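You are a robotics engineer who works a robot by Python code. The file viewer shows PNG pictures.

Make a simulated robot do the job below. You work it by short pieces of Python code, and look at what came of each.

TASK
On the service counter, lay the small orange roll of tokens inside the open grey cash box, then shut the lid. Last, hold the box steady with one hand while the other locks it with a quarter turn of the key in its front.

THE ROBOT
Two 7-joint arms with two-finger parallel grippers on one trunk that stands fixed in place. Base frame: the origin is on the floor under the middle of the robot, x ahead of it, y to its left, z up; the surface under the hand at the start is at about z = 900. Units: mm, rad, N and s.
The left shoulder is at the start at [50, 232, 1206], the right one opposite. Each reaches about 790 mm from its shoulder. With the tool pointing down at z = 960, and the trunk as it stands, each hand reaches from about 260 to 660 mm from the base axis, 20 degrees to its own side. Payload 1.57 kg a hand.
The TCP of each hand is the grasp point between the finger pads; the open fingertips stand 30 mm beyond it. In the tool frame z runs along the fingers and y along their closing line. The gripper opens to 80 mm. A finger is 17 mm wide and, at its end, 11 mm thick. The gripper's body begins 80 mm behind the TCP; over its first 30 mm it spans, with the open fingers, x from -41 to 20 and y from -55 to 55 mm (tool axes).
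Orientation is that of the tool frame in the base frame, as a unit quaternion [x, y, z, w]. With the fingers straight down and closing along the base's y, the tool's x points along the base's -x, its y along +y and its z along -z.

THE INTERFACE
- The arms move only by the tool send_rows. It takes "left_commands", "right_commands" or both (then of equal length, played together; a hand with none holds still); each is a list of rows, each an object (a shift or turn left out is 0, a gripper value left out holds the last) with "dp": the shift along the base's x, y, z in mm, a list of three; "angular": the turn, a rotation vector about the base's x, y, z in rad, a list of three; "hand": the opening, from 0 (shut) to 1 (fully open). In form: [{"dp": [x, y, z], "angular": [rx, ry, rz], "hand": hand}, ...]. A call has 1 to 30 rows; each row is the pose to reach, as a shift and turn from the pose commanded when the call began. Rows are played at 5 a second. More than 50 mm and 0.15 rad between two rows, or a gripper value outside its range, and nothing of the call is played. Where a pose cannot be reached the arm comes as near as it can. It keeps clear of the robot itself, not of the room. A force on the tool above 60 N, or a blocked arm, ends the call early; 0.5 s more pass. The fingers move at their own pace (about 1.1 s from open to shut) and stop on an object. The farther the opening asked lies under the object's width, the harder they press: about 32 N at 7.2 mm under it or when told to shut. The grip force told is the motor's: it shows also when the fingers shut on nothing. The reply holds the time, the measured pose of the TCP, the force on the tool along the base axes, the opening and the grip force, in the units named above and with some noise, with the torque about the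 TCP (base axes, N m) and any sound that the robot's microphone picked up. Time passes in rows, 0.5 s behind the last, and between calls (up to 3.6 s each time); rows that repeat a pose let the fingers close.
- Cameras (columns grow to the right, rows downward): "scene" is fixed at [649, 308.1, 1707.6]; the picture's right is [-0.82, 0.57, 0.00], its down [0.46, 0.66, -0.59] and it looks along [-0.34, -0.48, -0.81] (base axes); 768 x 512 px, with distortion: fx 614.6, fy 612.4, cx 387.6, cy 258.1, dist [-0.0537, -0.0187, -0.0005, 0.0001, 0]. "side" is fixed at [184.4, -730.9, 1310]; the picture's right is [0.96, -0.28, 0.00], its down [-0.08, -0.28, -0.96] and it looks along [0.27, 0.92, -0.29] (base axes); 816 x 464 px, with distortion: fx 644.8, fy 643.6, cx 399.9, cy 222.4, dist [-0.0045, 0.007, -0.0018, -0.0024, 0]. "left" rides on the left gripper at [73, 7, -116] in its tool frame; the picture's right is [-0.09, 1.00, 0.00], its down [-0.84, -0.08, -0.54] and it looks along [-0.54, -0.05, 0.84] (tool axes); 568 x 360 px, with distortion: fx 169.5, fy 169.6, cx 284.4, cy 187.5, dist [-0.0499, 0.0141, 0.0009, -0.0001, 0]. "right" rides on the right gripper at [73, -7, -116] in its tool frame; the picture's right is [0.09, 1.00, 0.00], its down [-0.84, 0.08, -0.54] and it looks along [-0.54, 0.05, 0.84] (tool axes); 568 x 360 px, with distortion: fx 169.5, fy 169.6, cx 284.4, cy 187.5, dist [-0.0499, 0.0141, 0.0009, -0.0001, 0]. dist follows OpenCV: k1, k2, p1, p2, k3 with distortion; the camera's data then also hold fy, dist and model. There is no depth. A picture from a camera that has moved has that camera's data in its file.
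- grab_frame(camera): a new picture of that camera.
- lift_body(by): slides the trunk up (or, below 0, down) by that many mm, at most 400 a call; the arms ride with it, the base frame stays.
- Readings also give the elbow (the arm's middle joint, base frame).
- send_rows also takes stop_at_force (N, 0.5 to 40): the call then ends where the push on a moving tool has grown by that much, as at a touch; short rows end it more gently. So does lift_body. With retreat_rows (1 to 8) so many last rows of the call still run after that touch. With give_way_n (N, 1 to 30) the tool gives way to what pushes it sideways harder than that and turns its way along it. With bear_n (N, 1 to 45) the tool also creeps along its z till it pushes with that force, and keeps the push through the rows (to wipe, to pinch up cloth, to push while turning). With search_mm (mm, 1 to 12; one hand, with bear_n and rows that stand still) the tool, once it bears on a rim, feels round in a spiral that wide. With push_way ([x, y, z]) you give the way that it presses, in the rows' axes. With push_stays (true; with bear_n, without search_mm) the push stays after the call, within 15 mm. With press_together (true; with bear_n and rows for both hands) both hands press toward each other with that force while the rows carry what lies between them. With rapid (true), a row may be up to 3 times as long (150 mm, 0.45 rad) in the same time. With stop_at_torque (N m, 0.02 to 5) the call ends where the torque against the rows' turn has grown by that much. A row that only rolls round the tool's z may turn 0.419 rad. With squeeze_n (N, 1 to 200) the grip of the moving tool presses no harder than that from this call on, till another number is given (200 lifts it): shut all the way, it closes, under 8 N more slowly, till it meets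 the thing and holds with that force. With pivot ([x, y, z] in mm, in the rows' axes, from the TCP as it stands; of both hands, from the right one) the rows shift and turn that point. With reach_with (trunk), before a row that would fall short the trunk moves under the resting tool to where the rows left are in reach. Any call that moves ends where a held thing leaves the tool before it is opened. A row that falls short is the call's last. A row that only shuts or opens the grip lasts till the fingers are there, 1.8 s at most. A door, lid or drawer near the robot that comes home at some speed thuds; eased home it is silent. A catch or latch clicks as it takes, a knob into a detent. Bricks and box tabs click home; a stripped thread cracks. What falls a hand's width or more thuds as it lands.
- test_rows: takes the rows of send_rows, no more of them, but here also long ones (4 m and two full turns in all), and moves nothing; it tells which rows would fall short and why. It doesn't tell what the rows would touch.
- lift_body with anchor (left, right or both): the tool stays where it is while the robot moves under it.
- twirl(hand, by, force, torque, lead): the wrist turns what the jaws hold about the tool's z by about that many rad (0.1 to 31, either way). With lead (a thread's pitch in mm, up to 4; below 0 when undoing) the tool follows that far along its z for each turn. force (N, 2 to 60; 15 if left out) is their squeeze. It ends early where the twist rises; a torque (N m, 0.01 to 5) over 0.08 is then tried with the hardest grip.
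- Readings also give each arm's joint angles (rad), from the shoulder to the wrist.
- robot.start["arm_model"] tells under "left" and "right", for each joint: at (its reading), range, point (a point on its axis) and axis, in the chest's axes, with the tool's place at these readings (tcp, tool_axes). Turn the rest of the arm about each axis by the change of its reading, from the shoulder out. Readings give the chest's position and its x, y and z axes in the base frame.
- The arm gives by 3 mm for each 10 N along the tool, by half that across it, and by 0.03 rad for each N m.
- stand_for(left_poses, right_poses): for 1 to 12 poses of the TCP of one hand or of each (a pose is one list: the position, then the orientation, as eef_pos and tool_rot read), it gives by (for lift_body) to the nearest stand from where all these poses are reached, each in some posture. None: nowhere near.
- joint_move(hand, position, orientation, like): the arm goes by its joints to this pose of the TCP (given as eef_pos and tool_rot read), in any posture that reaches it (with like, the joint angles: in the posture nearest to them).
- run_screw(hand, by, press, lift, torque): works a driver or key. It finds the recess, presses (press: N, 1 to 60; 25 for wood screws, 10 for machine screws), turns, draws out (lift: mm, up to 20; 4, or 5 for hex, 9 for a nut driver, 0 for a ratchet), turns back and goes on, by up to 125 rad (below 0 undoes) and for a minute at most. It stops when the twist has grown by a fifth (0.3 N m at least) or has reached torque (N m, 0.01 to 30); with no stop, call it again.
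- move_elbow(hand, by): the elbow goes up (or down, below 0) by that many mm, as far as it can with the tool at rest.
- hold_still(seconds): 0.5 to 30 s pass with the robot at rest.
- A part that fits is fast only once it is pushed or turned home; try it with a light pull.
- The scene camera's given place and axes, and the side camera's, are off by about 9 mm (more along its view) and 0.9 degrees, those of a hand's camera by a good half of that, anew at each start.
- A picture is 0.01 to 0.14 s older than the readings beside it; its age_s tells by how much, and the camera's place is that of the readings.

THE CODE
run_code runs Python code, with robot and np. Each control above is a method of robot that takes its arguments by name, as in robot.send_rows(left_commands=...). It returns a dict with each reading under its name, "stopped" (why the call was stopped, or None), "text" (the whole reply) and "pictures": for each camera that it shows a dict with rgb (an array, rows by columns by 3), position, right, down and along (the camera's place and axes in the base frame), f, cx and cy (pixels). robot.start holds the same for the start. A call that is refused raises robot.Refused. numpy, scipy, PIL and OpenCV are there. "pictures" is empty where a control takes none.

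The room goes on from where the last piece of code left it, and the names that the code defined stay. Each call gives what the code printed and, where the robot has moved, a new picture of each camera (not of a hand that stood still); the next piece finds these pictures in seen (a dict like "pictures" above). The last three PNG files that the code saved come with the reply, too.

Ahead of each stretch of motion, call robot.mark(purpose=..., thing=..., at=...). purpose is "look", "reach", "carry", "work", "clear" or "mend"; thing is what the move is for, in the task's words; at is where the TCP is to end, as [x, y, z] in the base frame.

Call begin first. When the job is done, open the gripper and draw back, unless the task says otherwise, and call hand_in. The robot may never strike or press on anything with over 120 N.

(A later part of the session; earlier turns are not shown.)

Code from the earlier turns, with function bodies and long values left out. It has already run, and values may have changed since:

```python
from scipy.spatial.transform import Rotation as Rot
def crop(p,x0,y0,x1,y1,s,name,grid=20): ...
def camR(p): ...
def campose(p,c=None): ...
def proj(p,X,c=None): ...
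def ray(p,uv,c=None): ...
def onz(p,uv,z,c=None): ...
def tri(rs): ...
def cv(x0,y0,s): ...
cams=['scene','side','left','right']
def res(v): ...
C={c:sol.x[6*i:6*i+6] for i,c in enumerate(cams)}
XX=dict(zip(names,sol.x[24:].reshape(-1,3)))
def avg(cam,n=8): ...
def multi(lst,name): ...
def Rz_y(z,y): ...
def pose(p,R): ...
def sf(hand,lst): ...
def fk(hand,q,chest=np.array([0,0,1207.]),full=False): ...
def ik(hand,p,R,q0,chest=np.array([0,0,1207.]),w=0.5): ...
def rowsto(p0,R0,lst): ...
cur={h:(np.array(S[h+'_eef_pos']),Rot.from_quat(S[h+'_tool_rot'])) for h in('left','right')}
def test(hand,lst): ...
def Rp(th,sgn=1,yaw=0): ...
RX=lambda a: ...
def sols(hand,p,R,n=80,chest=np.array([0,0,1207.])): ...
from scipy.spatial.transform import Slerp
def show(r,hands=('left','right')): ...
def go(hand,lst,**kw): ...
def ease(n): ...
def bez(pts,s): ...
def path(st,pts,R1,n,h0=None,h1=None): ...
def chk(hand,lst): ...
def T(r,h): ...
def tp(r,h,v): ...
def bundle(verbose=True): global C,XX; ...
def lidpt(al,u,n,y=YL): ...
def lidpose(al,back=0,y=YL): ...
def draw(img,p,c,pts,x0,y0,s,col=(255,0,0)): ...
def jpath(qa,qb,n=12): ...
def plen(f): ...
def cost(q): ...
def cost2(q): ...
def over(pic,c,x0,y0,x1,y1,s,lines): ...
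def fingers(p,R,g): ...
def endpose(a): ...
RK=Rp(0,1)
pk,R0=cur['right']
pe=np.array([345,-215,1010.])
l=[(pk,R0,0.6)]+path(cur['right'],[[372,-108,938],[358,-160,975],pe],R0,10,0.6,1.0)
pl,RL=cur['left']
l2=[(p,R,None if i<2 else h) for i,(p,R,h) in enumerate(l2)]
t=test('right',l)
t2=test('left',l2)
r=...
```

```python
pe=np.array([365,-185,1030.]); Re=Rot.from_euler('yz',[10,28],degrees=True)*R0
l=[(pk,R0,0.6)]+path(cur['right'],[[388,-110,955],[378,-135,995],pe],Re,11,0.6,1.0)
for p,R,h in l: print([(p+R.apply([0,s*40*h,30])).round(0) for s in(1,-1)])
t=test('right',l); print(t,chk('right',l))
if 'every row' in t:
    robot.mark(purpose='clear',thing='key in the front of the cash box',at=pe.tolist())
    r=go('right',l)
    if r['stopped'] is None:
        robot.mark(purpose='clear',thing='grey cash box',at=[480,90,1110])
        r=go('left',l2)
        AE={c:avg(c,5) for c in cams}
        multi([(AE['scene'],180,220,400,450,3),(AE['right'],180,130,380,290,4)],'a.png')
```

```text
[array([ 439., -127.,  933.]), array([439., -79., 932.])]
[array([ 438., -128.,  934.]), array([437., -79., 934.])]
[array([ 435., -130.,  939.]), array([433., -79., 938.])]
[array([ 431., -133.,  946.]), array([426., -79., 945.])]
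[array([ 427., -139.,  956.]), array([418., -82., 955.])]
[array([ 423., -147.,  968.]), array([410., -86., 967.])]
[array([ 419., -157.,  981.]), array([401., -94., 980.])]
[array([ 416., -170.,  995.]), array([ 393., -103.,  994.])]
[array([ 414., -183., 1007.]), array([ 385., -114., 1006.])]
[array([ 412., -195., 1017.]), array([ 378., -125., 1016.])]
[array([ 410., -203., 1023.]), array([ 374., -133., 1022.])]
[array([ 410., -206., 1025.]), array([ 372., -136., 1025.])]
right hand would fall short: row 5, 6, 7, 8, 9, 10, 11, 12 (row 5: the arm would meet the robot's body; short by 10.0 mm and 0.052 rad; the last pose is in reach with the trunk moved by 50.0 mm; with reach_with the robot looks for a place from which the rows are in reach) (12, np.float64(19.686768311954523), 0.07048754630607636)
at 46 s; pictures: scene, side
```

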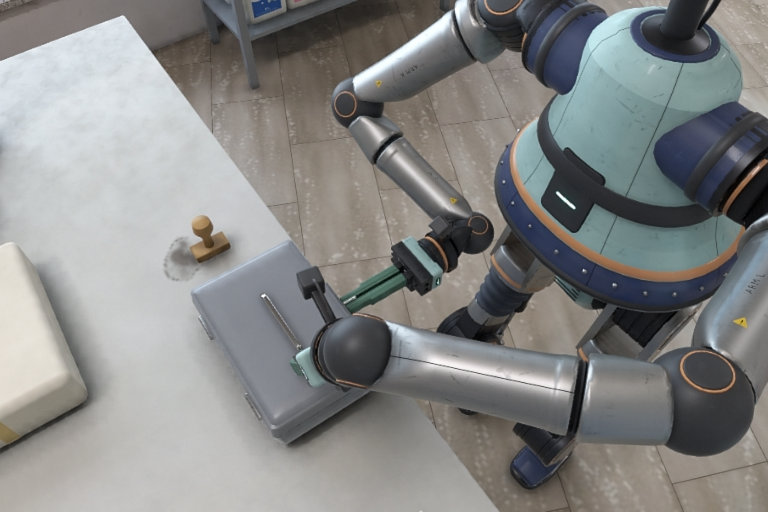

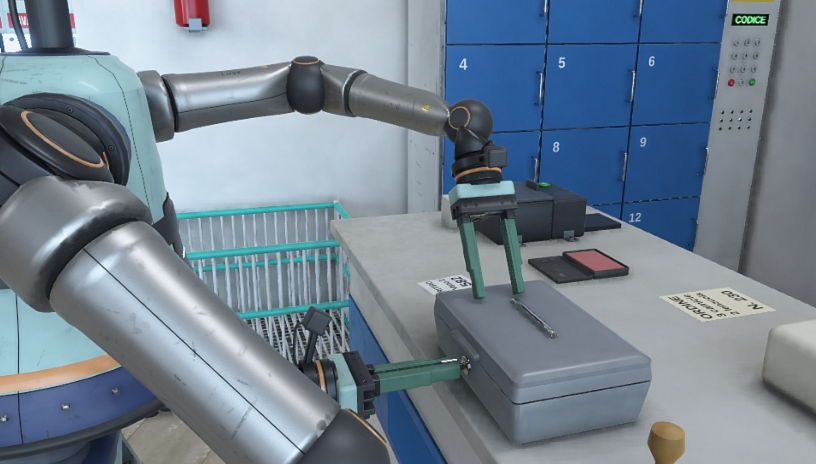

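```python
def mk(pts,pit,yaw,lead,n=12):
    Re=Rot.from_euler('yz',[pit,yaw],degrees=True)*R0; sl=Slerp([0,1],Rot.concatenate([R0,Re]))
    return [(pk,R0,0.6)]+[(bez([pk]+pts,s),sl(float(np.clip(1-(1-s)**lead,0,1))),0.6+0.4*s) for s in ease(n)]
def clear(l):
    m=1e9; k=1e9
    for p,R,h in l:
        P_=p+R.apply([[x,s*(40*h+t),z] for x in(-8,8) for s in(1,-1) for t in(0,11) for z in(30,15,0)])
        for lo,hi,w in(([444.5,-137,955],[455,-69,965],0),([452,-226,900],[620,21,982],0),([418,-105,921],[450,-101,945],1)):
            d=np.linalg.norm(P_-np.clip(P_,lo,hi),axis=1).min()
            if w: k=min(k,d)
            else: m=min(m,d)
    return round(m,1),round(k,1)
opts=[([[398,-112,955],[395,-135,1000],[385,-180,1045]],30,25,1.5),([[398,-112,955],[392,-135,1000],[375,-180,1045]],35,35,1.5),([[403,-115,955],[405,-135,1000],[385,-170,1050]],40,15,1.3),([[396,-110,950],[385,-135,1000],[360,-180,1045]],40,35,1.6)]
for o in opts:
    l=mk(*o); print(o,clear(mk(*o,n=50)),chk('right',l),test('right',l))
```

```text
([[398, -112, 955], [395, -135, 1000], [385, -180, 1045]], 30, 25, 1.5) (np.float64(7.5), np.float64(16.6)) (13, np.float64(18.835804297539553), 0.09822104210673471) right hand would fall short: row 8, 9, 10, 11, 12, 13 (row 8: joint 4 at its end (1 is at the shoulder); short by 10.0 mm and 0.035 rad; the last pose is in reach with the trunk moved by -200.0 mm; with reach_with the robot looks for a place from which the rows are in reach)
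([[398, -112, 955], [392, -135, 1000], [375, -180, 1045]], 35, 35, 1.5) (np.float64(6.7), np.float64(17.8)) (13, np.float64(19.112583996182913), 0.12409832468662964) right hand would fall short: row 8, 9, 10, 11, 12, 13 (row 8: joint 4 at its end (1 is at the shoulder); short by 15.0 mm and 0.087 rad; the last pose is in reach with the trunk moved by -150.0 mm; with reach_with the robot looks for a place from which the rows are in reach)
([[403, -115, 955], [405, -135, 1000], [385, -170, 1050]], 40, 15, 1.3) (np.float64(6.0), np.float64(13.5)) (13, np.float64(18.537855403505983), 0.10074854312877769) right hand would fall short: row 8, 9, 10, 11, 12, 13 (row 8: joint 4 at its end (1 is at the shoulder); short by 9.0 mm and 0.035 rad; the last pose is in reach with the trunk moved by -150.0 mm; with reach_with the robot looks for a place from which the rows are in reach)
([[396, -110, 950], [385, -135, 1000], [360, -180, 1045]], 40, 35, 1.6) (np.float64(8.4), np.float64(19.9)) (13, np.float64(20.251782587028696), 0.13666403949410685) right hand would fall short: row 7, 8, 9, 10, 11, 12, 13 (row 7: joint 4 at its end (1 is at the shoulder); short by 3.0 mm and 0.017 rad; the last pose is in reach with the trunk moved by -150.0 mm; with reach_with the robot looks for a place from which the rows are in reach)
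at 46 s; pictures: scene, side
```

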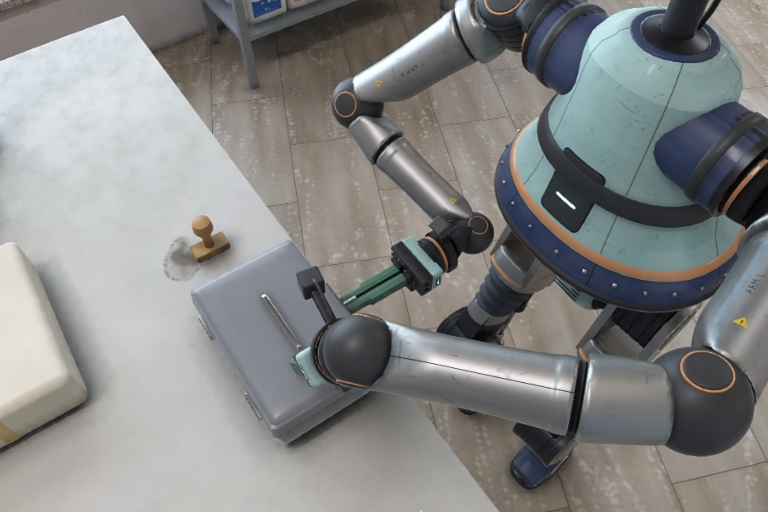

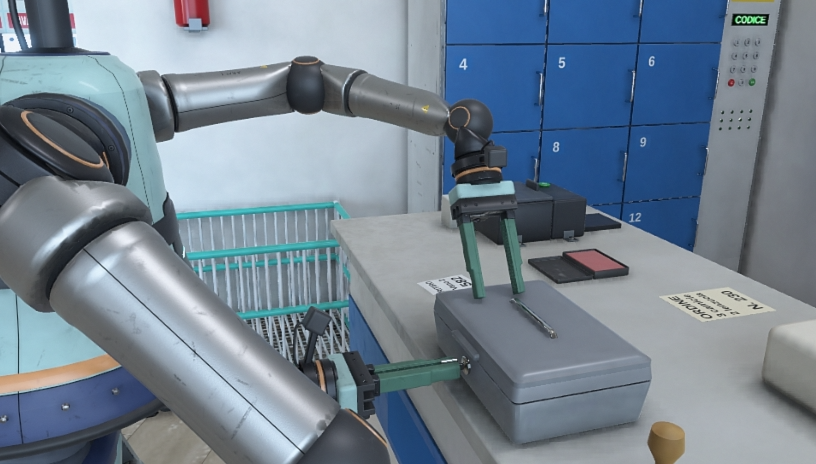

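```python
opts=[([[380,-112,932],[355,-145,935],[335,-190,940]],0,45,2.0),([[385,-112,932],[360,-140,932],[340,-185,935]],0,50,2.3),([[398,-110,960],[420,-120,1030],[430,-135,1100]],45,10,1.2),([[396,-110,965],[415,-115,1030],[420,-125,1100]],45,10,1.2)]
for o in opts:
    l=mk(*o,n=14); print(o,clear(mk(*o,n=50)),chk('right',l),test('right',l))
```

```text
([[380, -112, 932], [355, -145, 935], [335, -190, 940]], 0, 45, 2.0) (np.float64(13.0), np.float64(21.5)) (15, np.float64(12.99535487377803), 0.1106576337790895) every row is in reach
([[385, -112, 932], [360, -140, 932], [340, -185, 935]], 0, 50, 2.3) (np.float64(13.0), np.float64(20.9)) (15, np.float64(12.28742068391411), 0.13000083594118764) every row is in reach
([[398, -110, 960], [420, -120, 1030], [430, -135, 1100]], 45, 10, 1.2) (np.float64(5.5), np.float64(20.6)) (15, np.float64(20.59609390110959), 0.0911329207781709) every row is in reach
([[396, -110, 965], [415, -115, 1030], [420, -125, 1100]], 45, 10, 1.2) (np.float64(7.5), np.float64(21.3)) (15, np.float64(19.715152968556403), 0.0911329207781709) every row is in reach
at 46 s; pictures: scene, side
```

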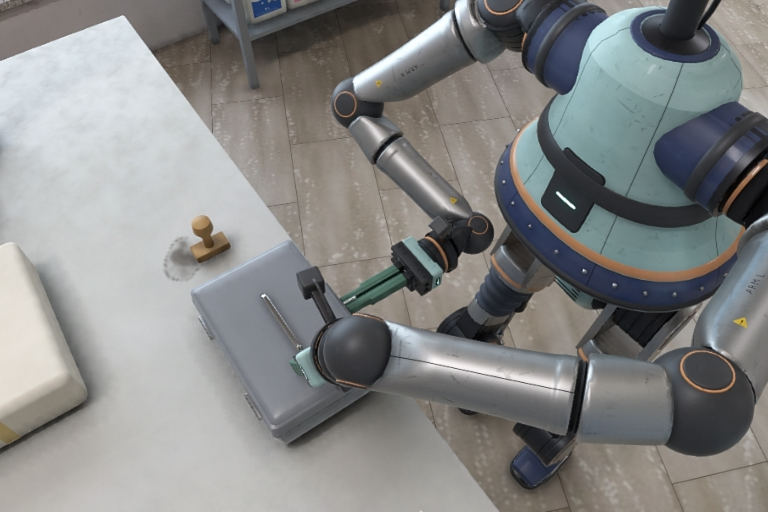

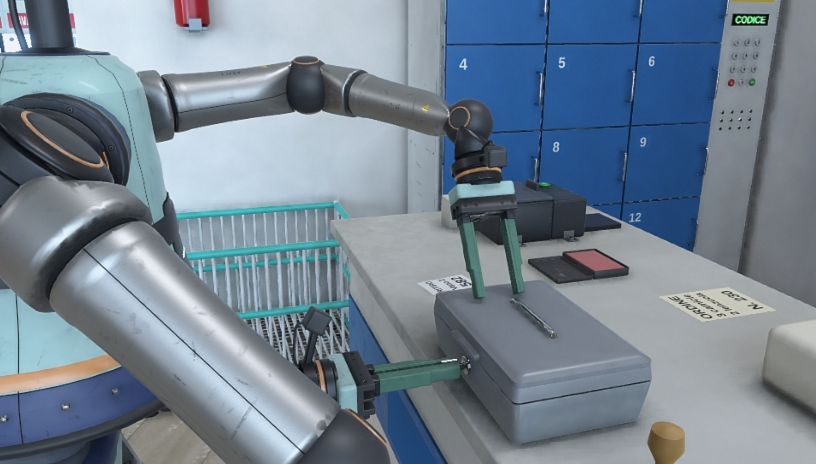

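```python
o=([[380,-112,932],[350,-145,935],[320,-195,940]],0,47,2.0); l=mk(*o,n=13)
t=test('right',l); print(t,chk('right',l))
if 'every row' not in t: o=opts[0]; l=mk(*o,n=14)
robot.mark(purpose='clear',thing='key in the front of the cash box',at=o[0][-1])
r=go('right',l)
if r['stopped'] is None:
    robot.mark(purpose='clear',thing='grey cash box',at=[480,90,1110])
    r=go('left',l2)
    AE={c:avg(c,5) for c in cams}
    multi([(AE['scene'],180,220,400,450,3),(AE['side'],410,260,680,464,3)],'a.png')
    uv=proj(AE['right'],XX['key'],C['right'])[0].astype(int)
    multi([(AE['right'],uv[0]-50,uv[1]-50,uv[0]+70,uv[1]+40,8)],'b.png')
```

```text
every row is in reach (14, np.float64(15.747783138119447), 0.12348683683056262)
t 50.3 stopped None
  right_eef_pos: [320.7, -193.9, 938.8]
  right_tool_rot: [0.648, 0.284, 0.649, -0.28]
  right_wrist_force: [1.4, 0.8, 0.1]
  right_torque: [0.0, 0.0, 0.0]
  right_finger_gap: 79.0
  right_grasp_force: 0.0
  right_joint angles: [0.995, 1.374, -2.173, 2.117, -1.997, -0.888, -0.368]
  right_elbow: [105.7, -518.8, 1158.5]
  right joints allow a turn about the tool's z of: [3.316, -2.618]
  trunk travel left (down, up): [-374.0, 69.0]
  chest position: [-1.7, -0.0, 1207.3]
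t 52.5 stopped None
  left_eef_pos: [479.6, 89.9, 1099.5]
  left_tool_rot: [-0.683, 0.684, -0.184, -0.181]
  left_wrist_force: [0.6, -0.2, -0.5]
  left_torque: [0.0, 0.01, -0.02]
  left_finger_gap: 79.2
  left_grasp_force: 0.1
  left_joint angles: [1.866, 0.681, -1.745, 1.578, -0.997, 1.187, -0.759]
  left_elbow: [283.6, 403.4, 1274.5]
  left joints allow a turn about the tool's z of: [2.269, -4.189]
  trunk travel left (down, up): [-374.0, 69.0]
  chest position: [-0.8, -0.1, 1206.0]
at 52 s; pictures: scene, right, left, side, a.png, b.png
```

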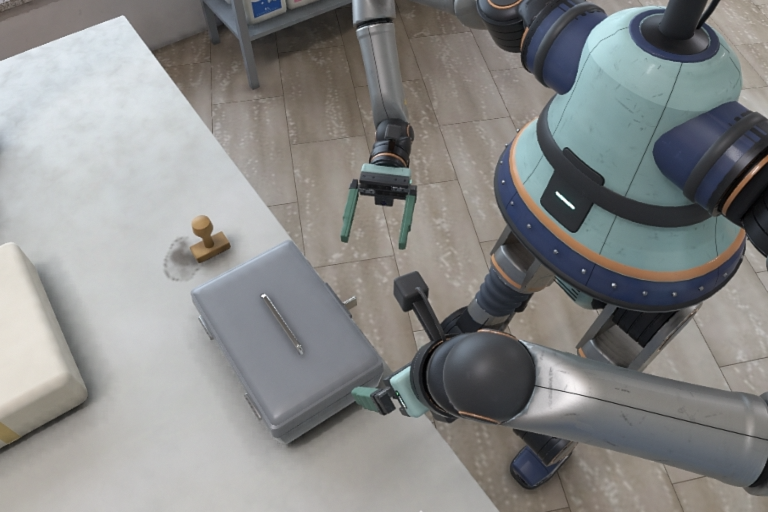

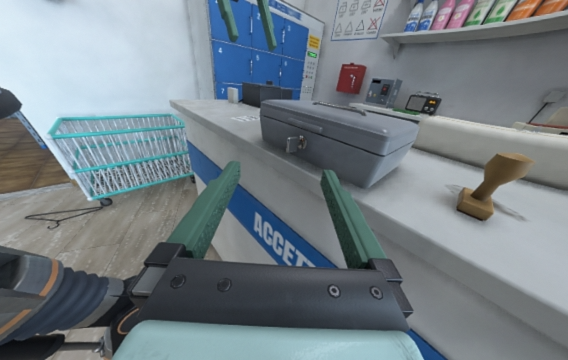

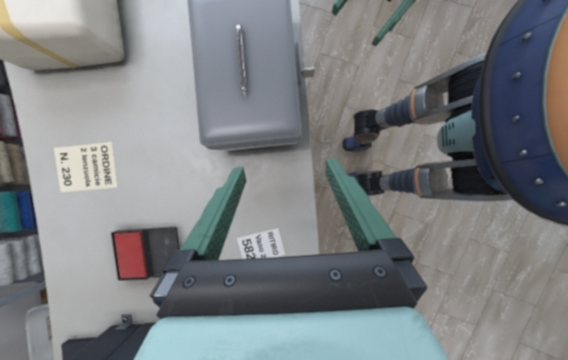

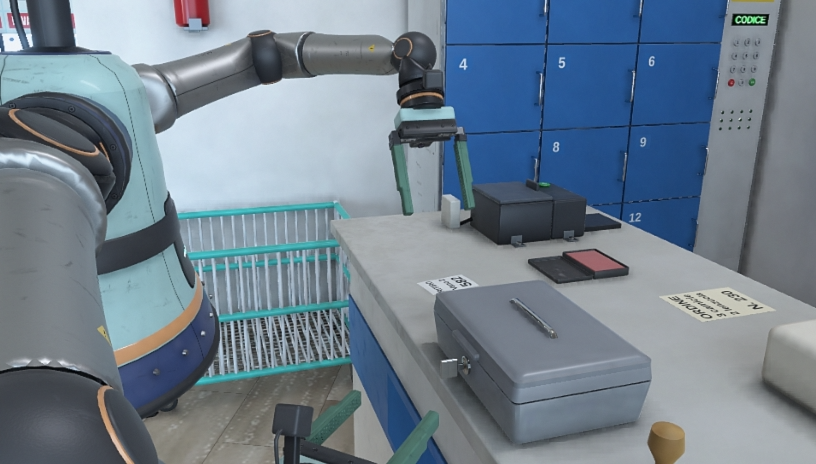

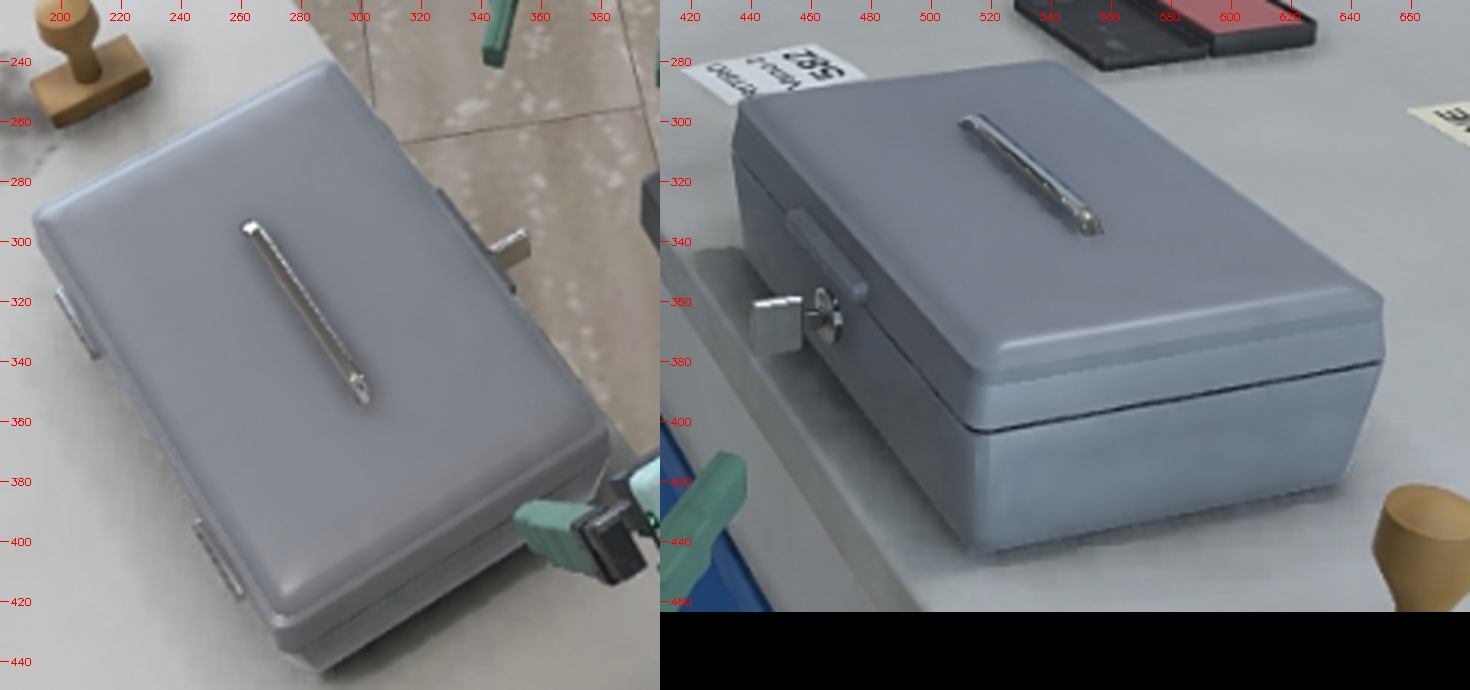

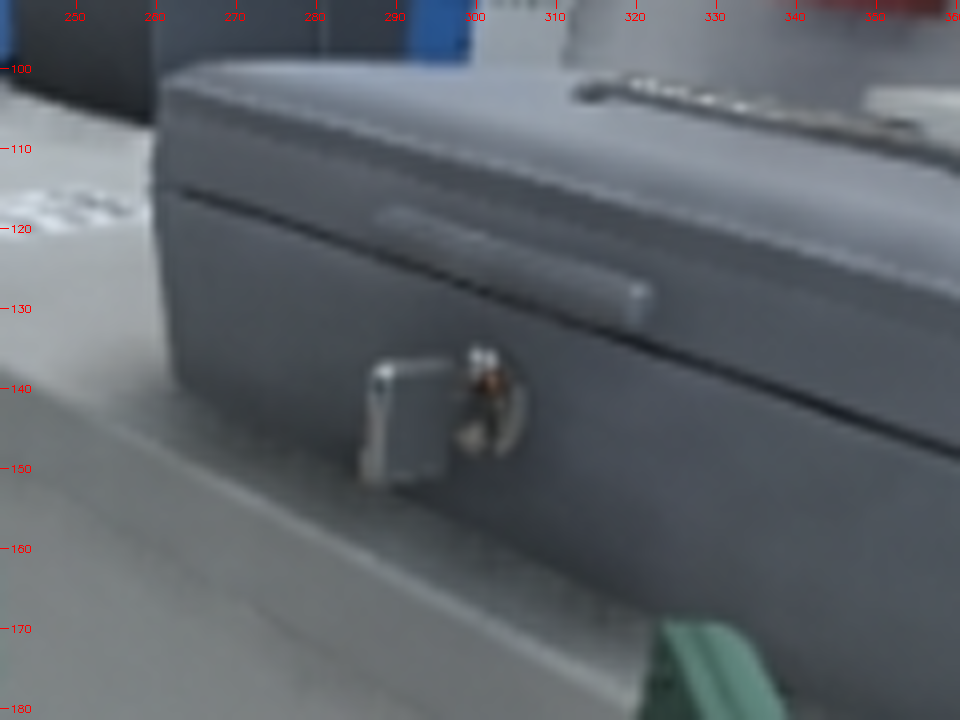

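Request:
hand_in()

```text
Handed in.
```

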